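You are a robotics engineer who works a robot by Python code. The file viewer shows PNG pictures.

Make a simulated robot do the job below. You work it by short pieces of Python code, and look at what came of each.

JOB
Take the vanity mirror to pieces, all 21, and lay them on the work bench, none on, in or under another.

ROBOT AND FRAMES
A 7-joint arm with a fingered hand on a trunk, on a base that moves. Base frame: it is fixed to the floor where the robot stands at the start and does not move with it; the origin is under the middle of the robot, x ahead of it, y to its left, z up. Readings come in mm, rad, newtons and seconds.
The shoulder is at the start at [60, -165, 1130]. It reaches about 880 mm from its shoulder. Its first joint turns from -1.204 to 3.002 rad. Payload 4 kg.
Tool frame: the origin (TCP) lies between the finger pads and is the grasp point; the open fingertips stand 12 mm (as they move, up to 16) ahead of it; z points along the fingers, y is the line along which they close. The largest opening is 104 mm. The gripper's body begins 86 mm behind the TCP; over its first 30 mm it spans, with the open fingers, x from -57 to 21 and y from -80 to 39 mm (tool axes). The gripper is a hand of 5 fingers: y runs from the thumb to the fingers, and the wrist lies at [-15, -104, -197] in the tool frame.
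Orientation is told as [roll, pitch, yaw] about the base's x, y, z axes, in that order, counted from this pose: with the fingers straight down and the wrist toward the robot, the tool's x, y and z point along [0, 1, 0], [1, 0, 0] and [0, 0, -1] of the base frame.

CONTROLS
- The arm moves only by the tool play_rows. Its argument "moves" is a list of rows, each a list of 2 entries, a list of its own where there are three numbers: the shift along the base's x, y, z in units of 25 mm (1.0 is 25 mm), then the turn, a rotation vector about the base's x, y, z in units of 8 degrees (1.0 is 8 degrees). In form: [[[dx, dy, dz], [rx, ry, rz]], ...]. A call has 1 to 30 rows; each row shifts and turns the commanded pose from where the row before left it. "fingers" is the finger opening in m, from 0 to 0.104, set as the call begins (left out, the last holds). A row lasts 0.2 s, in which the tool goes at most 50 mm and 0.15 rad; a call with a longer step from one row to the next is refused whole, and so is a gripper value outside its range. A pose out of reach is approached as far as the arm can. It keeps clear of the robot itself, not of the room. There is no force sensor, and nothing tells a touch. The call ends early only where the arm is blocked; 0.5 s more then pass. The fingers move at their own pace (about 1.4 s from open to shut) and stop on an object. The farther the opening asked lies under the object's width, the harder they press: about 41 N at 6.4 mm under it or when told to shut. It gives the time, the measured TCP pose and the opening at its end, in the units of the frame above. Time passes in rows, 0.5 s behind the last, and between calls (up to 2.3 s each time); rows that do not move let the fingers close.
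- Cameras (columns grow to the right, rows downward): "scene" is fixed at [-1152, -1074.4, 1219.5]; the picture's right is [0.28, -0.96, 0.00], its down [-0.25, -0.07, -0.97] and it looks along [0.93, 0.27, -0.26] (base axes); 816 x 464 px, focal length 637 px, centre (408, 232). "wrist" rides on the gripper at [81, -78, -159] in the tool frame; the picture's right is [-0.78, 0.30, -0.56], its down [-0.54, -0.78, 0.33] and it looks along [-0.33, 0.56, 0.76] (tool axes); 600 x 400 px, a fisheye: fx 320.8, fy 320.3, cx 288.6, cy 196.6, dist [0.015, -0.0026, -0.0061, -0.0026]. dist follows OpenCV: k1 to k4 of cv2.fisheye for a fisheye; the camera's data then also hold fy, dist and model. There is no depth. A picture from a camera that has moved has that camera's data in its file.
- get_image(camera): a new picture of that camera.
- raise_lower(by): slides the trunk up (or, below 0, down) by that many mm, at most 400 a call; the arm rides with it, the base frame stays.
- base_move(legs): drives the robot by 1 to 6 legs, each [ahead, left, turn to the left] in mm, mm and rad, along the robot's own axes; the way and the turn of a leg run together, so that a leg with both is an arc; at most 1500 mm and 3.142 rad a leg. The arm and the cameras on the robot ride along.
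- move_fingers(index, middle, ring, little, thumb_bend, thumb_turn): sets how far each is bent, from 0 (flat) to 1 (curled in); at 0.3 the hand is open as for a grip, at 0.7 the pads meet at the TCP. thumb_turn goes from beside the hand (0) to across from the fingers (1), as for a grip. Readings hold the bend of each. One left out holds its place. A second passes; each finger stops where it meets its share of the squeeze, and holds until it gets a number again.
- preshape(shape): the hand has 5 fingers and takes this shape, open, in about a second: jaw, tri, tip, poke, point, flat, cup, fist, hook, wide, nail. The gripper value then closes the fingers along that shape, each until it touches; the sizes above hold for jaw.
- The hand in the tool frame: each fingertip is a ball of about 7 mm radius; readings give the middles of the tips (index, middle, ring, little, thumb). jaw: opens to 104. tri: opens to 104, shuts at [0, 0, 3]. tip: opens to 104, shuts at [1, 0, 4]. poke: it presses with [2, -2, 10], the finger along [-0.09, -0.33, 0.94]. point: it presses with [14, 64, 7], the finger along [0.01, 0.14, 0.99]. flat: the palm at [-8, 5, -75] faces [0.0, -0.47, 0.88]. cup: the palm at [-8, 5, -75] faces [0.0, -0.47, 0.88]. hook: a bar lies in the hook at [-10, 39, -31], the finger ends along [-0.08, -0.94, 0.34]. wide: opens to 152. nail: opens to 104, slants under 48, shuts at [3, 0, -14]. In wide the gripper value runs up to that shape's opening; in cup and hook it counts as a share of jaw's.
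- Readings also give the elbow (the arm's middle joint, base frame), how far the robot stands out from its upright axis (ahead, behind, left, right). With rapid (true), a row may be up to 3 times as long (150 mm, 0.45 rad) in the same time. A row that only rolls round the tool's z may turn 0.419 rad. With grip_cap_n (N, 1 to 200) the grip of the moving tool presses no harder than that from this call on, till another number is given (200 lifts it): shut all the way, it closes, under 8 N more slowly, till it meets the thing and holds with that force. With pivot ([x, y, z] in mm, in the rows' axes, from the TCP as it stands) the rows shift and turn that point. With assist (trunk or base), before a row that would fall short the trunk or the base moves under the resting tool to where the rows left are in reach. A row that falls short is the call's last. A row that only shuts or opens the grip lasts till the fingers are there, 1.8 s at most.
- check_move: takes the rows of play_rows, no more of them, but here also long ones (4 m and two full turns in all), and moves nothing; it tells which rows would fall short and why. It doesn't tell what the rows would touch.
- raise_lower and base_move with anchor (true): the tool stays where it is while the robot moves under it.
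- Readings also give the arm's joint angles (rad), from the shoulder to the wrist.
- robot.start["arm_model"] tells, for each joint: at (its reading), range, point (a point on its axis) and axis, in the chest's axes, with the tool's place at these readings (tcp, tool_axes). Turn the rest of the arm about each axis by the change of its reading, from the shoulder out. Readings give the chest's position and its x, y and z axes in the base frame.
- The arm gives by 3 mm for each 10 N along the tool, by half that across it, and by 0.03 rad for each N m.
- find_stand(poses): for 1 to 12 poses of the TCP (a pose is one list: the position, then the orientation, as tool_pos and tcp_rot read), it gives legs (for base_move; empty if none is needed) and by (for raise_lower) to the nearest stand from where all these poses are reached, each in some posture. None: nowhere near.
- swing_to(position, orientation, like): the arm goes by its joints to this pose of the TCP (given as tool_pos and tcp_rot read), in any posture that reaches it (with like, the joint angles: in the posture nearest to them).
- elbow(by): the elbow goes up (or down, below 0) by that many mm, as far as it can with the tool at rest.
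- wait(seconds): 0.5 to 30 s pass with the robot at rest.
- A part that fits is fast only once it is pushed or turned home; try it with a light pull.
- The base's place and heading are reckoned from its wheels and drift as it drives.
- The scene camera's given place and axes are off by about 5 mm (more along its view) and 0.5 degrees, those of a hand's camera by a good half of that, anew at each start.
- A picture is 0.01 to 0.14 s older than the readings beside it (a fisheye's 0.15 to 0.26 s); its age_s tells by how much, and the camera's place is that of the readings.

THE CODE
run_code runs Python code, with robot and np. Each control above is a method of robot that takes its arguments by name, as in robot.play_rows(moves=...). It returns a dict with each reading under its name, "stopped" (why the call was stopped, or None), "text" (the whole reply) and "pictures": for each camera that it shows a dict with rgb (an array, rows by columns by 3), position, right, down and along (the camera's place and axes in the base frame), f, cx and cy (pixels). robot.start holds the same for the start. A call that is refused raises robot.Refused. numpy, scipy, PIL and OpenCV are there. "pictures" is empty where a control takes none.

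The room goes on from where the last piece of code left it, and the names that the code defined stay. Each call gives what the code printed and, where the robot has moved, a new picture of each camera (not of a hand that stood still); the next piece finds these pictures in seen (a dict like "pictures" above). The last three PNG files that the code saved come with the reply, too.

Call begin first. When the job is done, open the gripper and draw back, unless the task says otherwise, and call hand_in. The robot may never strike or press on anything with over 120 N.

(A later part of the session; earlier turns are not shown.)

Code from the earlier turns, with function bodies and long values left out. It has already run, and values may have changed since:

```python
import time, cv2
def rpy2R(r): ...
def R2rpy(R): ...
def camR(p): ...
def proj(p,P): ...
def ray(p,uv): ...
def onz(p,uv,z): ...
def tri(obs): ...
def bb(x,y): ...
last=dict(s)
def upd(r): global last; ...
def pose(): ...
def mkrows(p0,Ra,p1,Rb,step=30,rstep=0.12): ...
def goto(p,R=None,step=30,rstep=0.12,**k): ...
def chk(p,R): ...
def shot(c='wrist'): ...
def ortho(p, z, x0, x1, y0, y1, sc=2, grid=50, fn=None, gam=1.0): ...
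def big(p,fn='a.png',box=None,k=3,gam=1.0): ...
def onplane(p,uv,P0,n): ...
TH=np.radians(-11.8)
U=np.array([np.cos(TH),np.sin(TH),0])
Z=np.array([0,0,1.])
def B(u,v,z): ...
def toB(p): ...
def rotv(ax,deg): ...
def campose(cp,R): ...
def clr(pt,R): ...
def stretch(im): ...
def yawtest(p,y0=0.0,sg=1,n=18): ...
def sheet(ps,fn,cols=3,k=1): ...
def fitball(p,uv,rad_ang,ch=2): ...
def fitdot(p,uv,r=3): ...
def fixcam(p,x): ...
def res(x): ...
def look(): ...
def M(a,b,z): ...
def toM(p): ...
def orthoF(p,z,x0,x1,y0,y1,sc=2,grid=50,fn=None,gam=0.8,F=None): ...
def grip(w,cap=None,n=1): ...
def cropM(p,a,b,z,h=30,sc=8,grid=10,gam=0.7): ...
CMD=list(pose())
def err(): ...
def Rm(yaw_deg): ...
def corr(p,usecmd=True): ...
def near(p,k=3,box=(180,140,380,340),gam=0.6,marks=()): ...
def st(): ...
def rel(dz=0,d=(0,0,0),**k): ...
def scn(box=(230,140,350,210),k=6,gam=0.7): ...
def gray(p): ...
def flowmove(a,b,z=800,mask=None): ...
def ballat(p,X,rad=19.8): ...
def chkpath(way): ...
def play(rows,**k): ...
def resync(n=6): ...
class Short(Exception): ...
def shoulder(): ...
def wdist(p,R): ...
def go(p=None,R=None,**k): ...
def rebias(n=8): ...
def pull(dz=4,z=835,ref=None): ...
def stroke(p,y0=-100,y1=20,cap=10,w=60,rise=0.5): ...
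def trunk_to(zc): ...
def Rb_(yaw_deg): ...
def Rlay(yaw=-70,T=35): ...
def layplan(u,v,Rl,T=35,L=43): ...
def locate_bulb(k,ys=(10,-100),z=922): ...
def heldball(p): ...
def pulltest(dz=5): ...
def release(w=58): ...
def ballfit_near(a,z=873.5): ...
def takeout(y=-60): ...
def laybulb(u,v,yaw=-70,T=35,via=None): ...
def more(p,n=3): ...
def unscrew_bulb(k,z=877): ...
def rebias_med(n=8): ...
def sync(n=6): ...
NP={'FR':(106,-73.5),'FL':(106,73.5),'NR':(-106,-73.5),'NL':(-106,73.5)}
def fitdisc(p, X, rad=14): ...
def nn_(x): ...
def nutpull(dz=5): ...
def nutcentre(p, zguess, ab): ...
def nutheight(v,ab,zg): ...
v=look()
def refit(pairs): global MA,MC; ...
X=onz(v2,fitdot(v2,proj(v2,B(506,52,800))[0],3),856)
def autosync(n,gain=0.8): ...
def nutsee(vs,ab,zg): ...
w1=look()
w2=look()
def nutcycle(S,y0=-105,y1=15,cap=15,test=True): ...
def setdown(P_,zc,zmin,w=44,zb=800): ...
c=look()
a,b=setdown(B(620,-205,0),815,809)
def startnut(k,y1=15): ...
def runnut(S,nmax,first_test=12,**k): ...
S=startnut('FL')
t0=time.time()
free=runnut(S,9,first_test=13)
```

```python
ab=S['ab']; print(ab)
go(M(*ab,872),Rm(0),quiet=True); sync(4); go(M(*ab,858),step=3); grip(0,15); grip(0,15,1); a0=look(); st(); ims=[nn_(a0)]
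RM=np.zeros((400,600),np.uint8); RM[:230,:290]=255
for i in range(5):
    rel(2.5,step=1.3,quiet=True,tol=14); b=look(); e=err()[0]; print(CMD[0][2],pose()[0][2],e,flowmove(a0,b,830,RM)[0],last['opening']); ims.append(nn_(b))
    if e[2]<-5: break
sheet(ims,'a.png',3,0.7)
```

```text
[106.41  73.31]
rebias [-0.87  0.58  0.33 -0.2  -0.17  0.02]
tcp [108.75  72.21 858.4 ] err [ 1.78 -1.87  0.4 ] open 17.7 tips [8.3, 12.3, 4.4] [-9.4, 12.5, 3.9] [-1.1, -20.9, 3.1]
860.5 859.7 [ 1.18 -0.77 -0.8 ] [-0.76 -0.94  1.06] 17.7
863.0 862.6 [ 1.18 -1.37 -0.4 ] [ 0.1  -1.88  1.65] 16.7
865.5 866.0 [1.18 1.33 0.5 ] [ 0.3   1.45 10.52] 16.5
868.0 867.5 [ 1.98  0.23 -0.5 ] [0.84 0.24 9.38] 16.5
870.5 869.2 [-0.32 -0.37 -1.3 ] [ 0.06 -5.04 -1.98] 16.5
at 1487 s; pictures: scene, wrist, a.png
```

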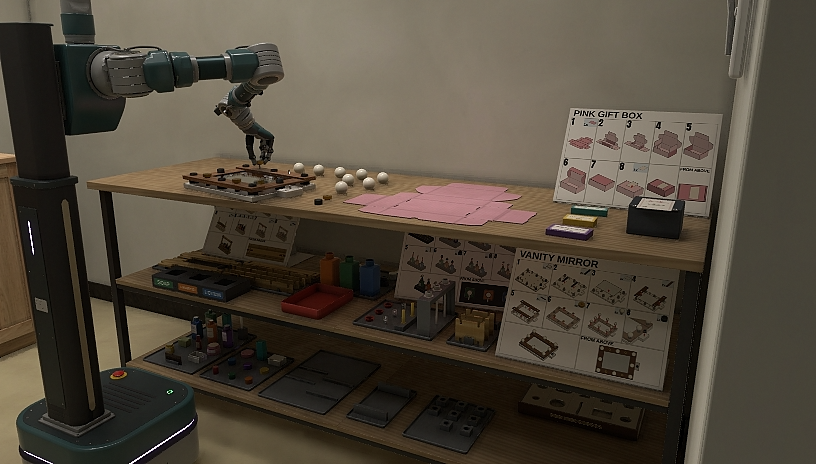

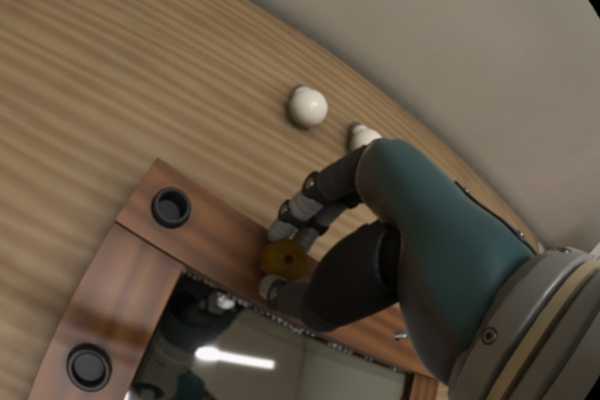

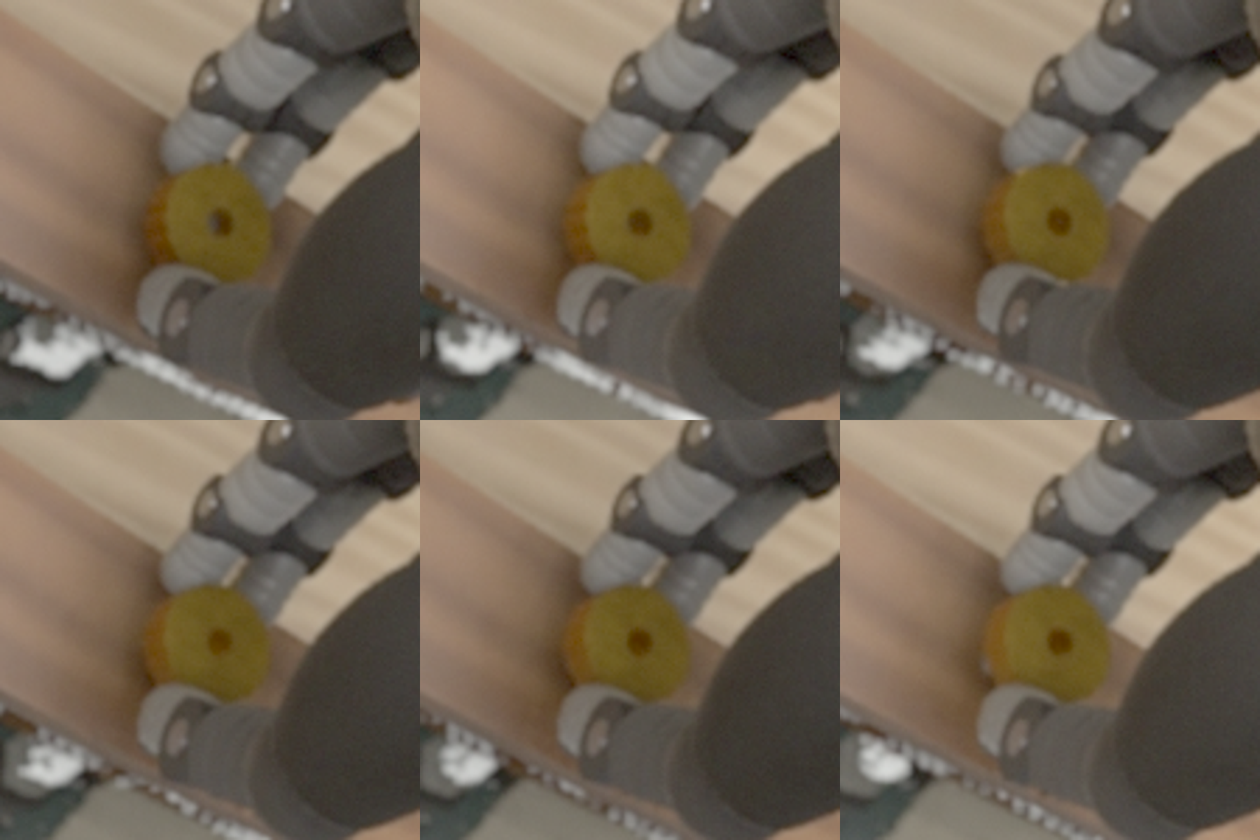

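```python
rel(40,step=10,quiet=True); st()
go(B(570,-280,905),Rb_(0))
a,b=setdown(B(570,-285,0),812,808)
go(M(-60,-120,960),Rm(-15)); v=look()
sheet([nn_(x) for x in (a,b)],'a.png',3,0.7); orthoF(v,800,440,820,-380,200,2.2,20,'b.png',F=B)
```

```text
tcp [108.81  72.88 910.  ] err [ 2.08 -1.27 -0.5 ] open 16.5 tips [7.6, 12.5, 4.3] [-7.8, 14.7, 3.7] [-1.1, -20.9, 3.1]
Traceback (most recent call last):
  File "code69", line 3, in <module>
    go(B(570,-280,905),Rb_(0))
    ~~^^^^^^^^^^^^^^^^^^^^^^^^
  File "code33", line 13, in go
    return _go(p,R,**k)
  File "code32", line 12, in go
    if not t.startswith('every'): raise Short('not moved: '+t.split('\nfingertips')[0])
                                  ^^^^^^^^^^^^^^^^^^^^^^^^^^^^^^^^^^^^^^^^^^^^^^^^^^^^^
Short: not moved: would fall short: row 15, 16 (row 15: joint 7 at its end (1 is at the shoulder); short by 16.0 mm and 0.0 rad; another posture of the arm reaches the last pose; with assist the robot looks for a place from which the rows are in reach)
at 1488 s; pictures: scene, wrist
```

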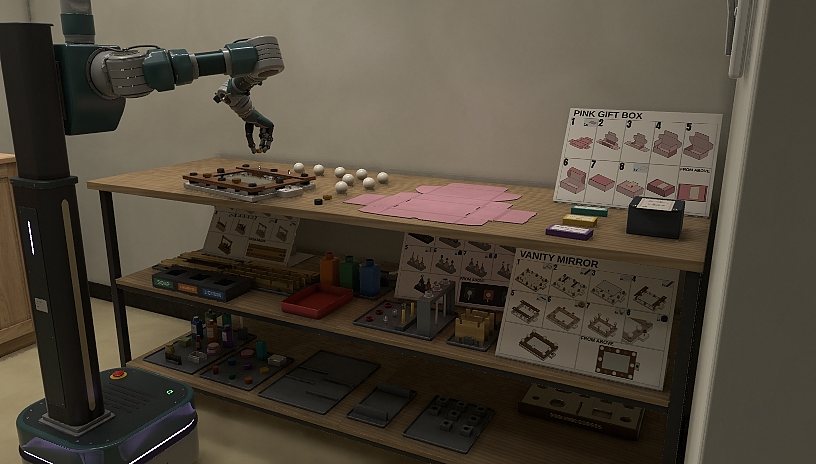

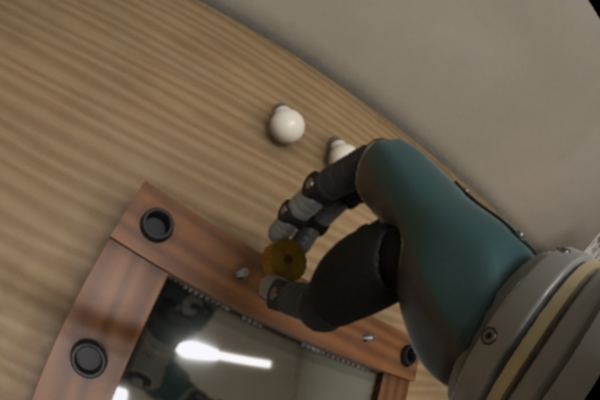

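```python
go(B(570,-280,905),Rb_(-25))
a,b=setdown(B(570,-285,0),812,808)
go(M(-60,-120,940),Rm(-15)); v=look()
sheet([nn_(x) for x in (a,b)],'a.png',3,0.7); orthoF(v,800,440,820,-380,200,2.2,20,'b.png',F=B)
```

```text
set at cmd 809.5 measured 811.8
at 1507 s; pictures: scene, wrist, a.png, b.png
```

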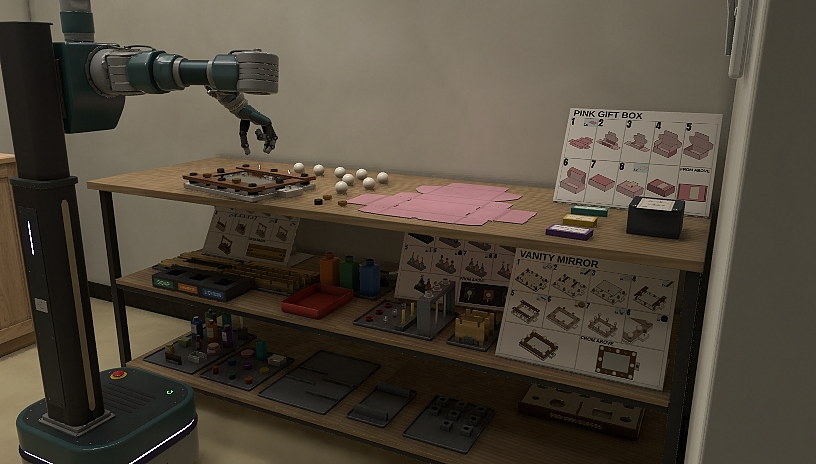

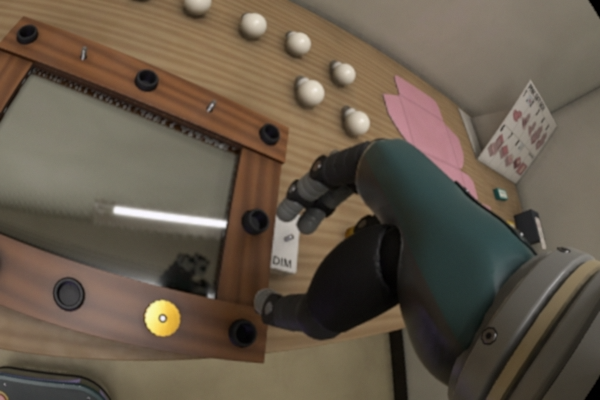

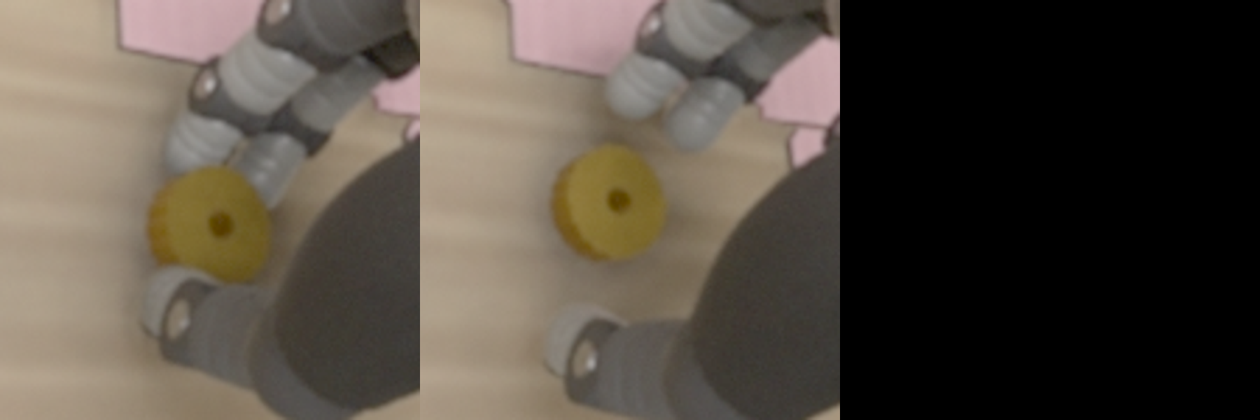

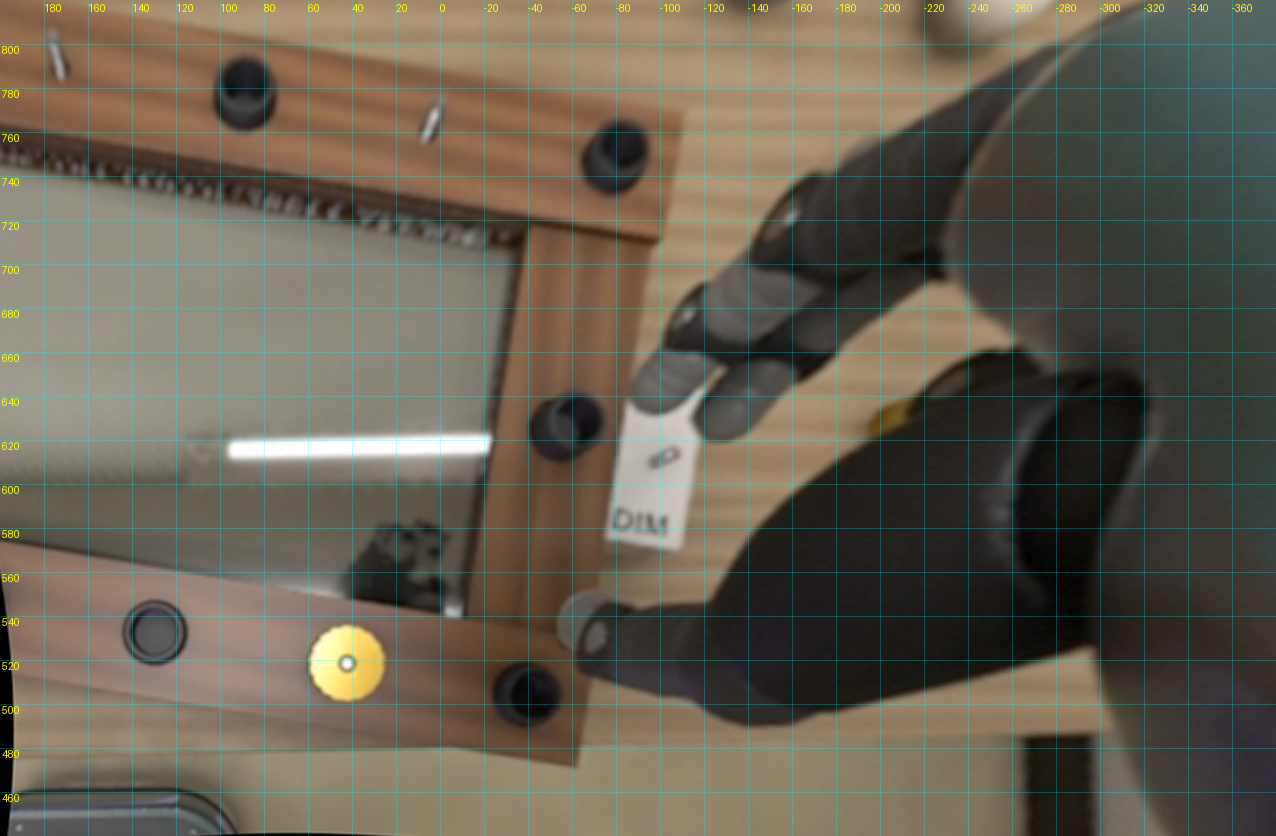

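```python
rel(60); trunk_to(1250)
ab=np.array(NP['NR'],float)
go(M(*ab,900),Rm(0)); sync(4)
go(M(*ab,872),Rm(5)); w1=look(); go(M(*ab,869),Rm(-90)); w2=look(); X,e=nutsee([w1,w2],ab,856); print(X,e)
go(M(X[0],X[1],866),Rm(-20)); autosync(3); go(M(X[0],X[1],857.5),step=3); grip(0,20); grip(0,20,1); st()
go(CMD[0]+U*30,Rm(-12),step=2.5,rstep=0.05,quiet=True); st()
release(44); rel(20,step=5,quiet=True); go(M(-20,-60,985),Rm(-20)); v=look()
orthoF(v,844,440,840,-130,330,2.2,20,'b.png',F=B)
```

```text
Traceback (most recent call last):
  File "code71", line 4, in <module>
    go(M(*ab,900),Rm(0)); sync(4)
    ~~^^^^^^^^^^^^^^^^^^
  File "code33", line 12, in go
    if min(ds)<min(252,wdist(p0,Ra)-0.5): raise Short('too near shoulder %s'%np.round(ds))
                                          ^^^^^^^^^^^^^^^^^^^^^^^^^^^^^^^^^^^^^^^^^^^^^^^^
Short: too near shoulder [251. 245. 241. 239. 238. 239. 241. 245. 250. 257.]
at 1509 s; pictures: scene, wrist
```

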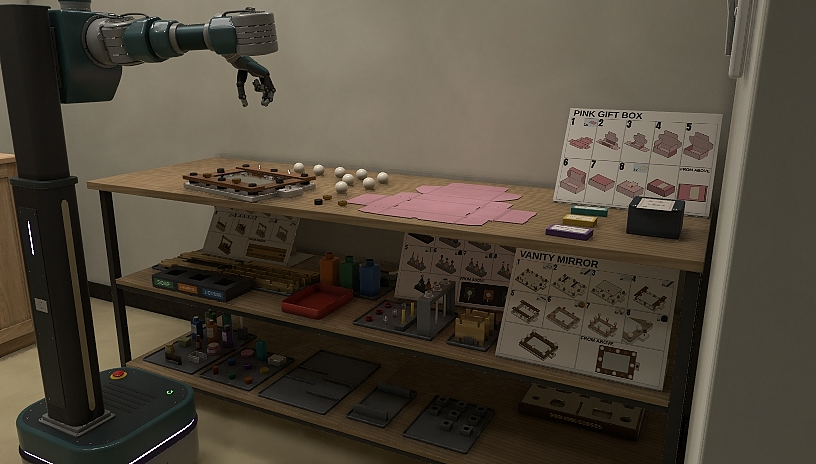

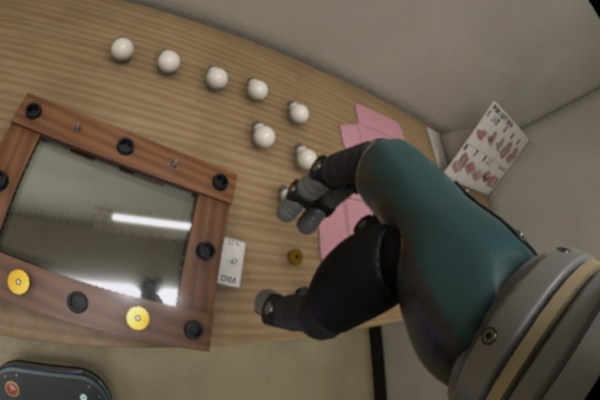

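```python
def drive(a,l,t=0):
    r=upd(robot.base_move(legs=[[a,l,t]])); CMD[0],CMD[1]=pose(); x,y,h=r['robot x, y, heading']; print('base',toB(np.array([x,y,0]))[:2],np.degrees(h-TH)); sync(6)
drive(-80,0)
go(M(*ab,1000),Rm(0)); trunk_to(1210); go(M(*ab,900),Rm(0)); sync(4)
go(M(*ab,872),Rm(5)); w1=look(); go(M(*ab,869),Rm(-90)); w2=look(); X,e=nutsee([w1,w2],ab,856); print(X,e)
sheet([cropM(w,*ab,856,30,9,5) for w in (w1,w2)],'a.png',3)
```

```text
base [ 64.97 252.32] 0.9710976720274417
rebias [ 1.57  2.42  0.35 -0.08  0.08  0.04]
rebias [-1.46 -2.24 -0.85  0.2   0.04 -0.32]
[-102.67  -71.53  857.64] 0.9
at 1526 s; pictures: scene, wrist, a.png
```

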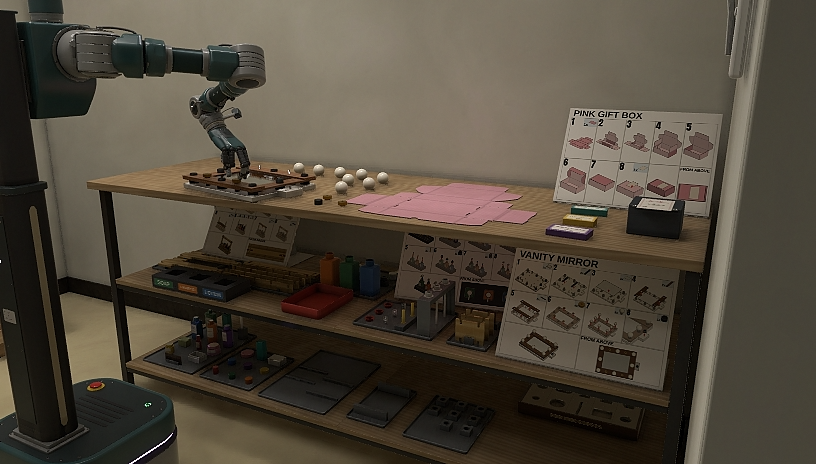

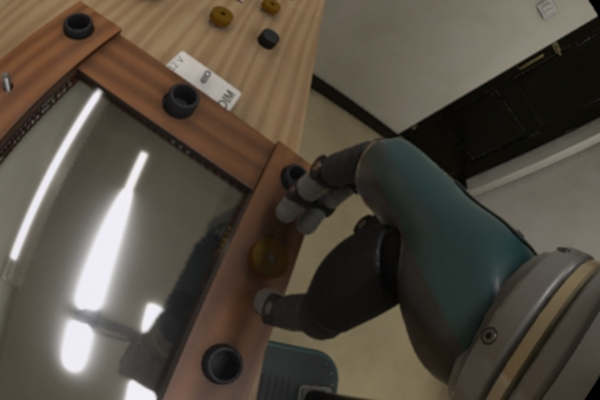

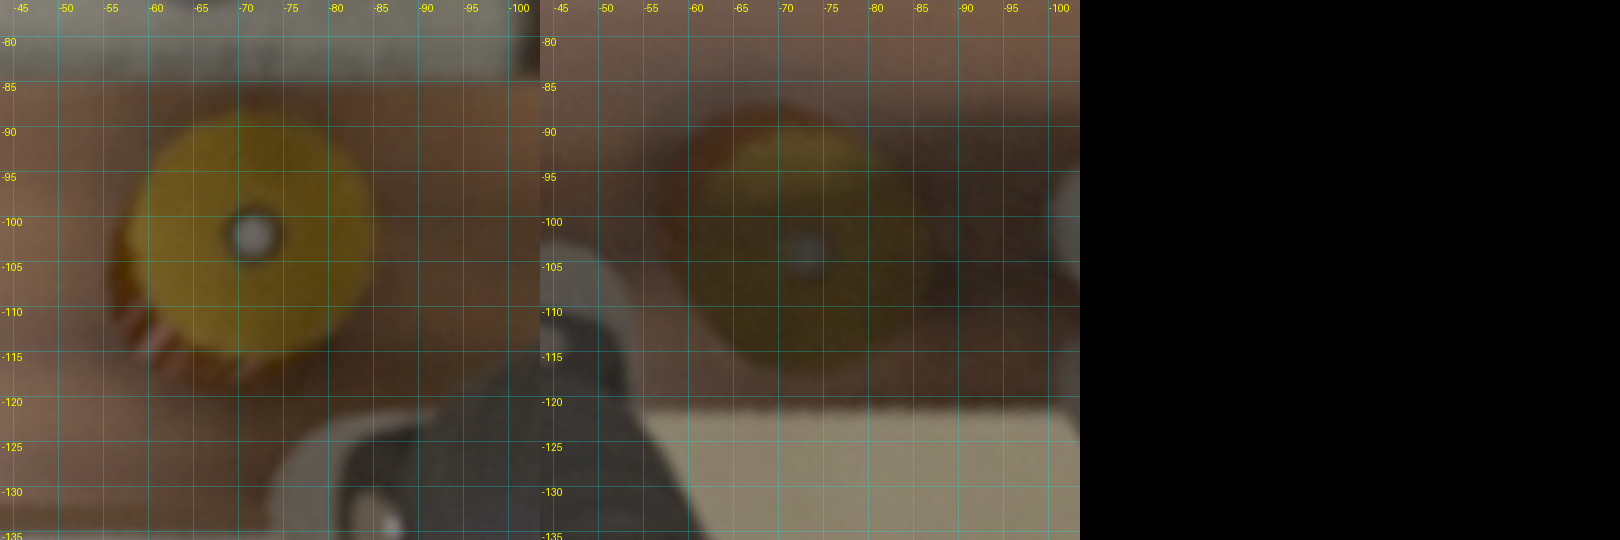

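```python
go(M(X[0],X[1],866),Rm(-20)); autosync(3); go(M(X[0],X[1],857.5),step=3); grip(0,20); grip(0,20,1); st()
go(CMD[0]+U*30,Rm(-12),step=2.5,rstep=0.05,quiet=True); st()
release(44); rel(20,step=5,quiet=True); go(M(-20,-60,985),Rm(-20)); v=look()
orthoF(v,844,440,840,-130,330,2.2,20,'b.png',F=B)
```

```text
tcp [-102.58  -70.2   856.7 ] err [ 0.57  1.21 -0.8 ] open 15.4 tips [9.7, 13.2, 4.2] [-8.6, 16.2, 3.0] [1.0, -18.0, 3.0]
tcp [-73.41 -66.56 856.8 ] err [-0.29  0.15 -0.7 ] open 0.2 tips [9.1, 3.6, 4.1] [-10.6, 1.0, 2.9] [0.3, -0.9, 0.2]
at 1540 s; pictures: scene, wrist, b.png
```

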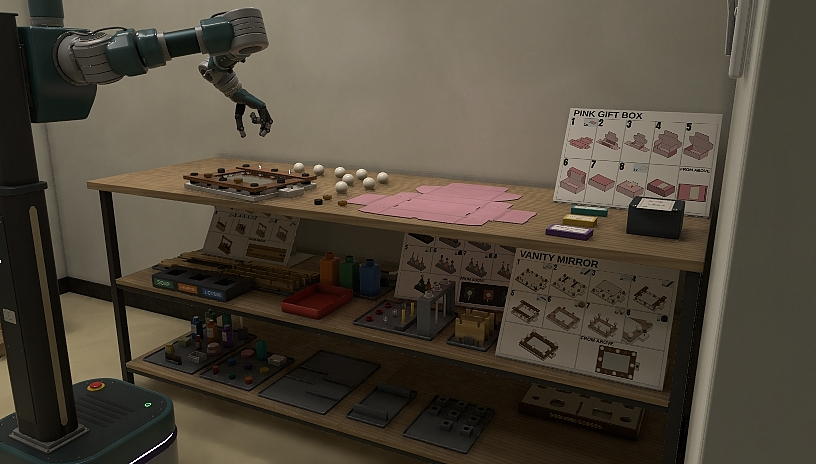

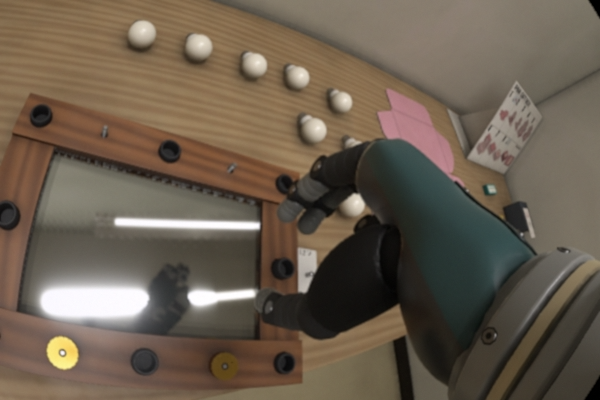

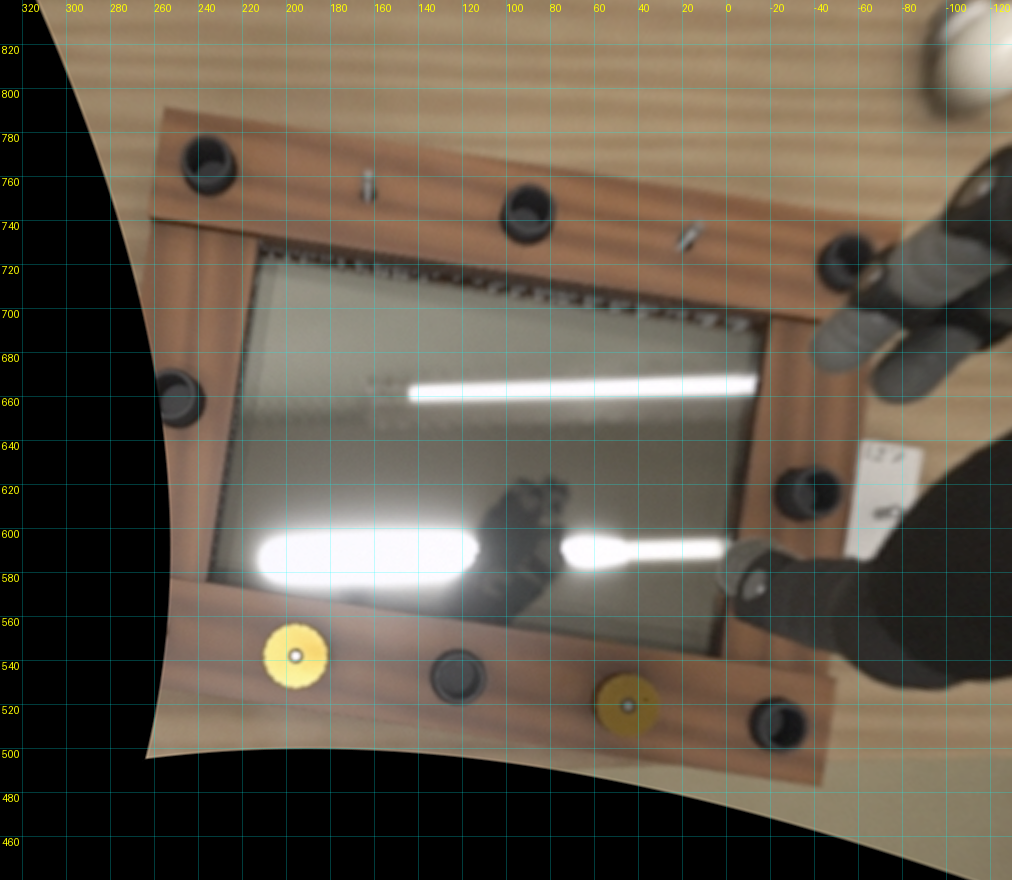

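```python
prs=[]
for k,g in [('NL',(542,196)),('NR',(519,45))]:
    X=onz(v,fitdot(v,proj(v,B(g[0],g[1],844))[0],3),856); prs.append((NP[k],X))
prs.append(((106,73.5),B(750,163,0))); prs.append(((106,-73.5),B(728,19,0)))
refit(prs)
S=startnut('NR',y1=15)
p=M(*S['ab'],860); print(chkpath([(p,Rm(15)),(p,Rm(-105)),(p,Rm(15))]))
runnut(S,7,first_test=99)
sheet([nn_(x) for x in S['w']],'a.png',4,0.6)
```

```text
frame [644.09 -25.77   0.  ] -20.35280025414492 [-1.39  0.7  -1.57  0.49  1.55  0.09  1.41 -1.28]
rebias [ 0.46  0.09 -0.9  -0.28 -0.19 -0.  ]
('every row is in reach', [1, 9, 17])
1 [-102.1  -72.5  857.3] sync [0.2 1.  0.4] e0 [-0.8 -1.6  0.8] open 17.7 17.6 rose 0.0
2 [-102.2  -71.8  857.9] sync [ 0.6 -0.7 -0.3] e0 [ 0.9  1.3 -1.2] open 16.7 16.7 rose 0.0
3 [-102.6  -72.3  858.3] sync [ 0.3  0.1 -0.3] e0 [ 0.9 -0.3 -0.5] open 16.7 15.6 rose 0.0
4 [-102.4  -72.4  859.1] sync [-0.3 -0.5 -0.5] e0 [-0.2  1.  -0.9] open 20.3 18.3 rose 0.0
5 [-102.8  -72.5  858.4] sync [-0.5  0.5 -0.5] e0 [ 1.2 -0.2 -0.6] open 18.5 18.8 rose 0.0
6 [-103.   -72.3  858.5] sync [-0.1 -0.1 -0.6] e0 [0.7 0.6 0. ] open 19.6 19.2 rose 0.0
7 [-102.5  -72.2  860.1] sync [-0.8 -0.2 -0.8] e0 [ 1.7  0.2 -0.1] open 19.6 19.5 rose 0.0
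at 1658 s; pictures: scene, wrist, a.png
```

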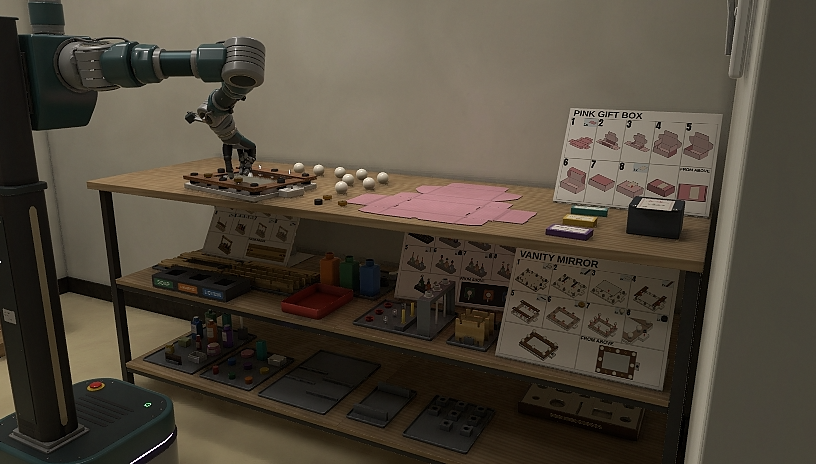

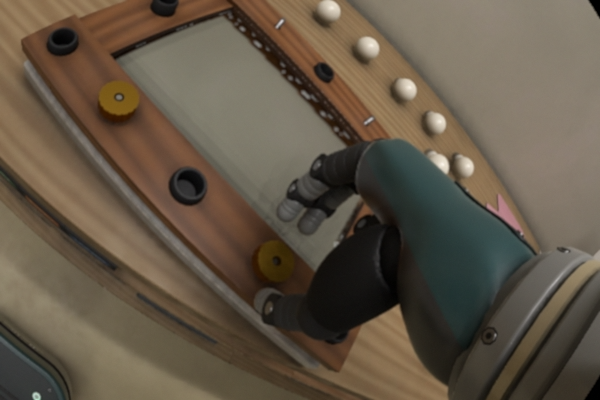

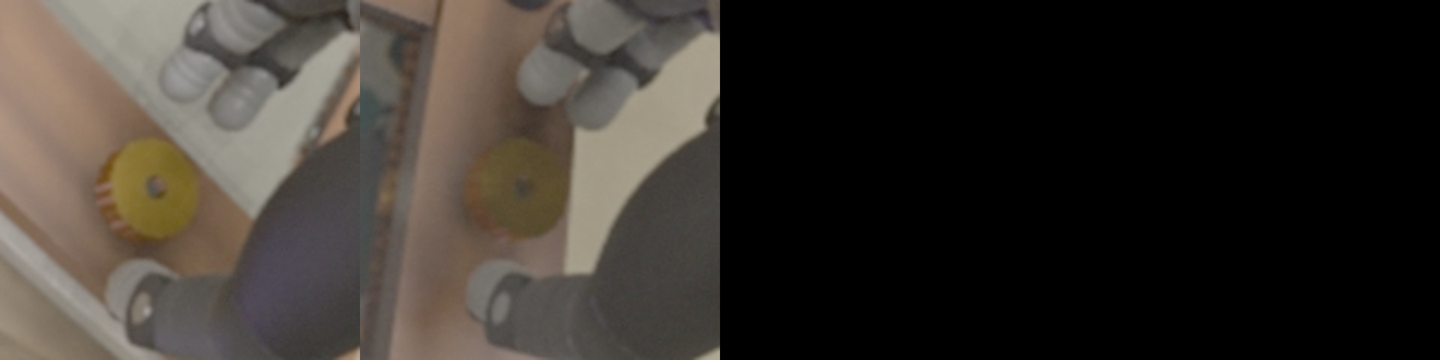

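```python
def liftnut(S,y=0):
    ab=S['ab']; go(M(*ab,873),Rm(y),quiet=True); sync(4); go(M(*ab,858.3),step=3); grip(0,13); grip(0,13,1); a0=look(); ims=[nn_(a0)]; z0=pose()[0][2]; ok=True
    for i in range(5):
        rel(2.5,step=1.3,quiet=True,tol=14); e=err()[0]; print('  ',CMD[0][2],pose()[0][2],last['opening'])
        if e[2]<-3.8 or last['opening']<12: ok=False; break
    b=look(); ims.append(nn_(b))
    if not ok:
        rel(-2.5*i,step=2.5,quiet=True,tol=14); release(44); rel(14,step=6,quiet=True,tol=14)
    return ok,ims
runnut(S,6,first_test=99)
ok,ims=liftnut(S); print(ok)
sheet(ims,'a.png',3,0.7)
```

```text
8 [-102.6  -72.7  859.9] sync [ 0.4  0.7 -0.8] e0 [ 0.7 -1.   0. ] open 19.3 19.3 rose 0.0
9 [-102.8  -72.8  859.5] sync [ 0.3 -0.1 -0.4] e0 [-2.  -1.   0.9] open 19.6 18.2 rose 0.0
10 [-102.6  -72.1  860.1] sync [ 0.7 -1.   0.1] e0 [-0.6  0.9 -0.3] open 16.5 15.8 rose 0.0
11 [-102.6  -72.4  860.8] sync [-0.2 -0.2 -0.5] e0 [-0.1  1.5 -0.6] open 19.7 18.3 rose 0.0
12 [-102.3  -72.8  861.5] sync [ 0.1  0.6 -1.3] e0 [ 0.8  1.  -0.1] open 19.4 17.8 rose 0.0
13 [-102.7  -71.8  861.8] sync [ 0.   0.4 -0.3] e0 [-0.3 -0.4  0.4] open 19.2 18.9 rose 0.0
rebias [ 0.11 -0.13 -1.13 -0.09 -0.07 -0.1 ]
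   860.8 861.7 20.0
   863.3 864.6 19.9
   865.8 865.6 19.4
   868.3 868.3 20.3
   870.8 870.4 20.3
True
at 1767 s; pictures: scene, wrist, a.png
```

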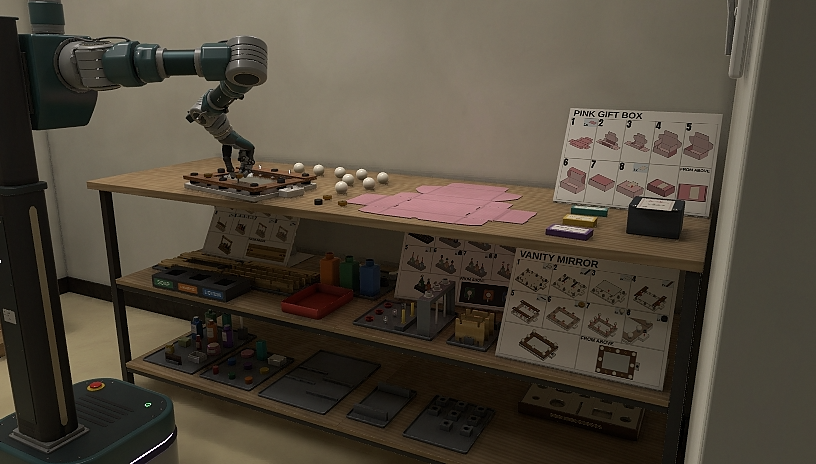

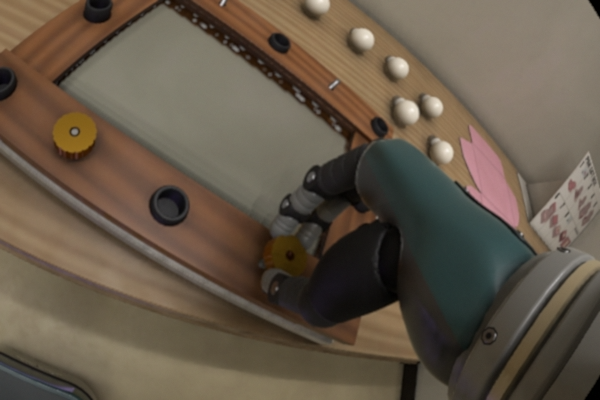

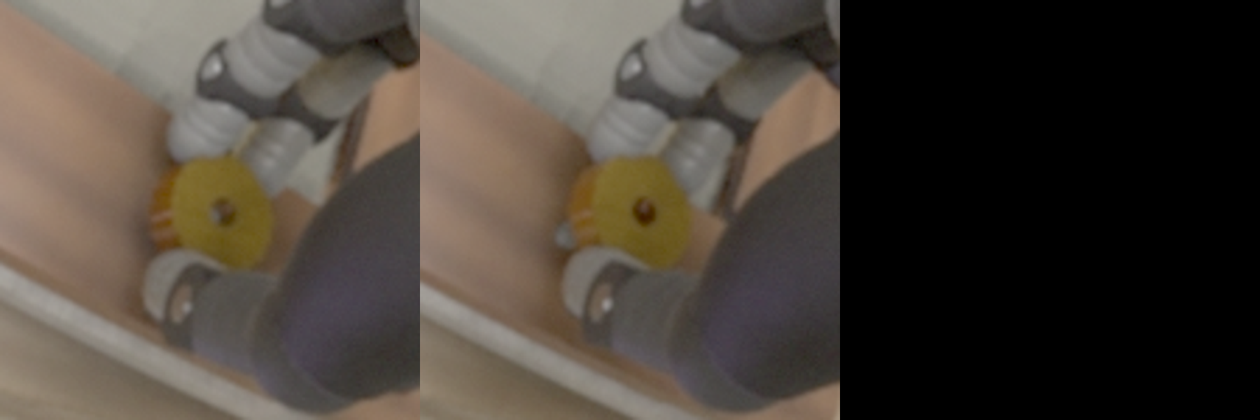

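```python
rel(35,step=10,quiet=True)
go(B(615,-148,900),Rb_(-10))
a,b=setdown(B(615,-148,0),812,808)
go(M(-60,0,905),Rm(0))
NP['NL']=(-102.5,74.5)
S=startnut('NL')
p=M(*S['ab'],860); print(chkpath([(p,Rm(15)),(p,Rm(-105)),(p,Rm(15))]))
runnut(S,6,first_test=99)
sheet([nn_(x) for x in (a,b)+S['w']],'a.png',4,0.6)
```

```text
set at cmd 809.5 measured 811.8
rebias [ 1.13 -0.52  0.95 -0.17  0.07 -0.03]
('every row is in reach', [1, 9, 17])
1 [-102.6   72.3  856.4] sync [0.  0.7 0.1] e0 [-0.9  0.3  0.3] open 19.7 19.5 rose 0.0
2 [-102.    73.   857.4] sync [-1.3 -0.2 -1.2] e0 [ 0.3 -1.4 -0.5] open 21.6 19.6 rose 0.0
3 [-102.9   72.5  858. ] sync [-0.3 -0.8 -0.7] e0 [-0.5 -1.2  0.5] open 20.2 19.0 rose 0.0
4 [-102.9   72.4  858.9] sync [-0.   0.5  0.9] e0 [-0.3 -0.4 -0.7] open 20.3 19.7 rose 0.0
5 [-103.1   72.2  858.8] sync [ 0.   0.4 -1.8] e0 [0.9 0.3 0.9] open 19.0 18.5 rose 0.0
6 [-102.2   72.   858.5] sync [ 1.1  0.1 -0.9] e0 [-0.9  0.1  1.3] open 18.2 18.1 rose 0.0
at 1885 s; pictures: scene, wrist, a.png
```

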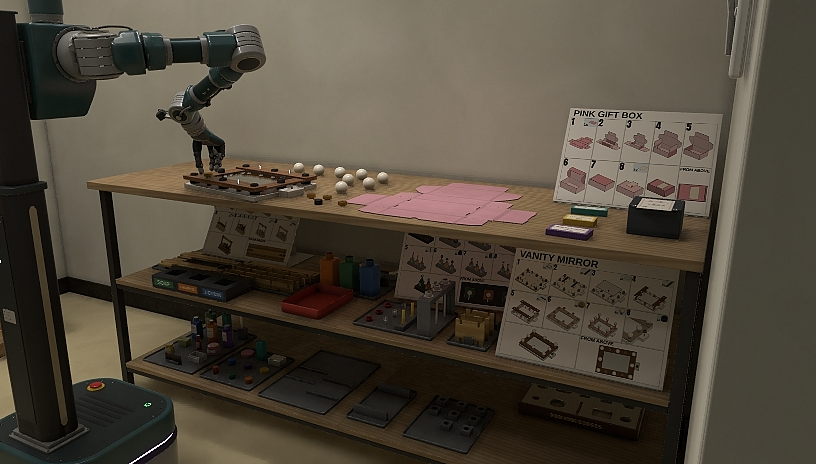

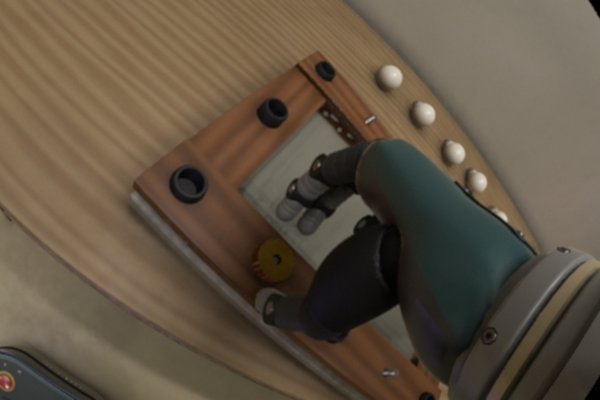

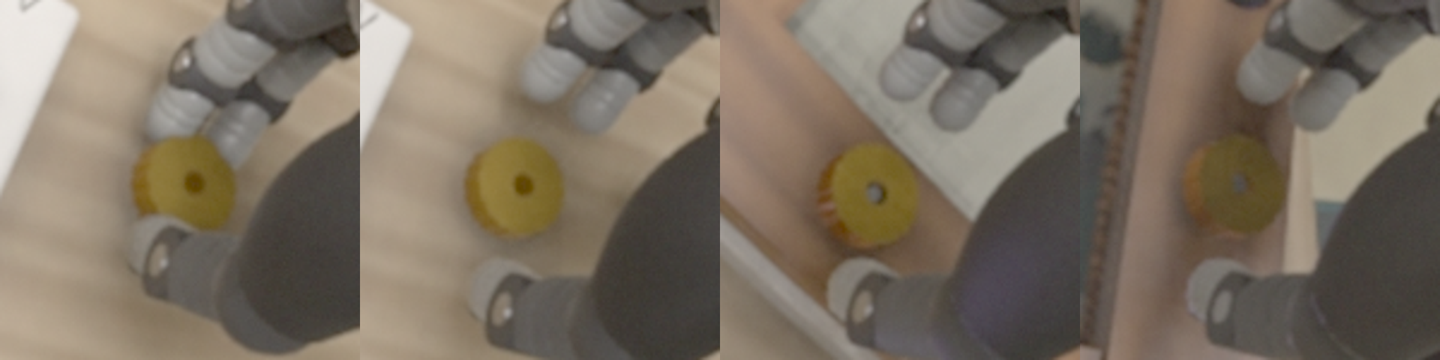

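```python
runnut(S,7,first_test=99)
ok,ims=liftnut(S); print(ok)
sheet(ims,'a.png',3,0.7)
```

```text
7 [-102.3   72.5  859.2] sync [-0.3  0.4 -0.4] e0 [-0.3  0.1  0.5] open 18.6 18.3 rose 0.0
8 [-102.3   73.3  860.1] sync [-0.3 -0.1  0.1] e0 [ 0.1 -1.3  0.4] open 19.4 18.4 rose 0.0
9 [-102.3   72.8  860.1] sync [-0.   0.4 -0.6] e0 [ 0.7  0.5 -0.7] open 19.9 17.8 rose 0.0
10 [-102.8   72.9  860.1] sync [-1.  -0.1 -0.7] e0 [ 1.4 -0.1  0.2] open 17.4 15.8 rose 0.0
11 [-102.8   72.7  860.1] sync [ 0.4 -0.5 -0. ] e0 [0.6 0.6 0.6] open 20.6 19.4 rose 0.0
12 [-102.6   72.7  860.7] sync [-0.1  0.2 -1. ] e0 [-0.2 -0.6 -0.7] open 20.0 19.0 rose 0.0
13 [-102.5   72.8  861.4] sync [-0.3  0.6 -0.1] e0 [-0.2 -0.5 -0.2] open 18.3 17.5 rose 0.0
rebias [ 0.51  0.49 -0.88 -0.45 -0.02  0.11]
   860.8 861.7 19.1
   863.3 863.8 18.3
   865.8 866.0 18.2
   868.3 867.4 19.3
   870.8 869.8 19.3
True
at 2010 s; pictures: scene, wrist, a.png
```

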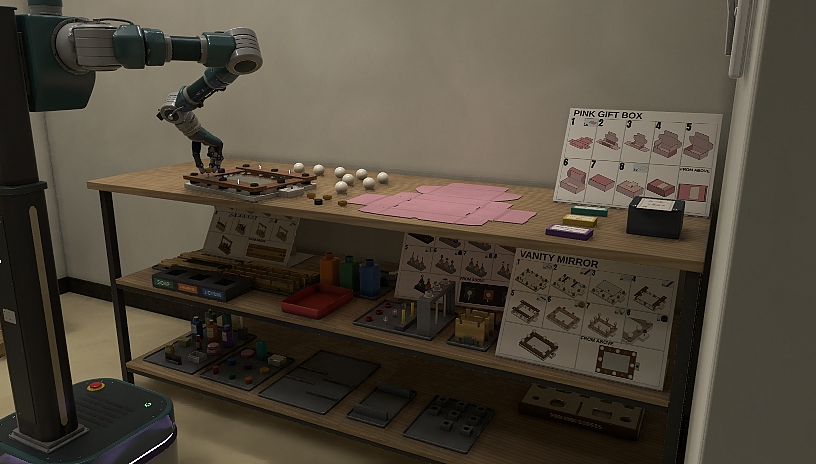

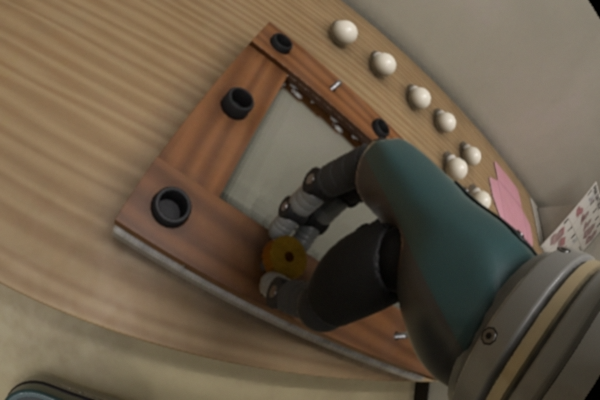

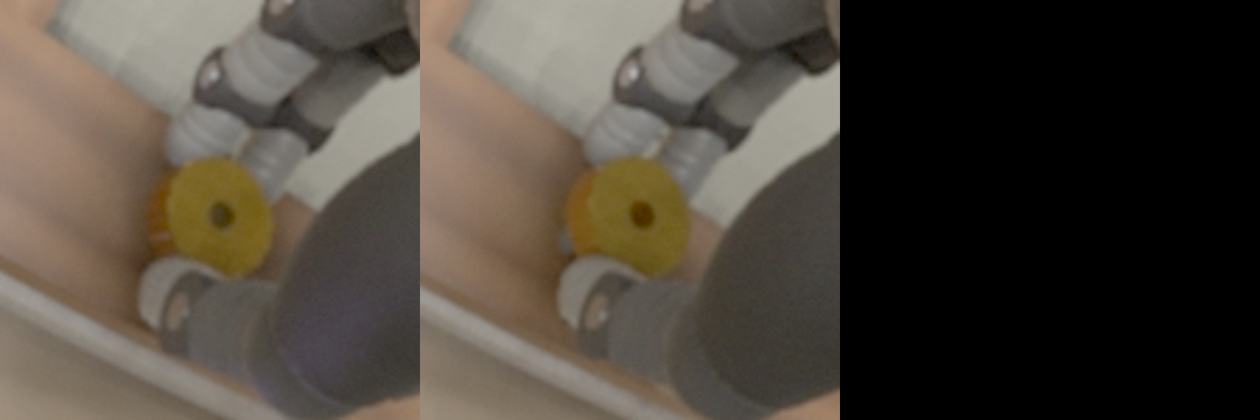

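```python
rel(35,step=10,quiet=True)
go(B(545,-150,900),Rb_(-10))
a,b=setdown(B(545,-150,0),812,808,w=40)
go(M(0,-20,930),Rm(0)); grip(70); v1=look()
go(M(-10,110,890),Rm(-10)); v2=look()
go(M(-100,0,885),Rm(10)); v3=look()
big(v2,'a.png',(0,0,400,400),3,0.7); big(v3,'b.png',(0,0,400,400),3,0.7); scn((175,150,330,210),10).save('c.png')
```

```text
set at cmd 809.5 measured 812.1
off by [-4.13  4.13  1.9 ] [-0.03  0.07  0.07]
off by [-3.57  0.46  1.8 ] [0.02 0.26 0.22]
at 2033 s; pictures: scene, wrist, a.png, b.png, c.png
```

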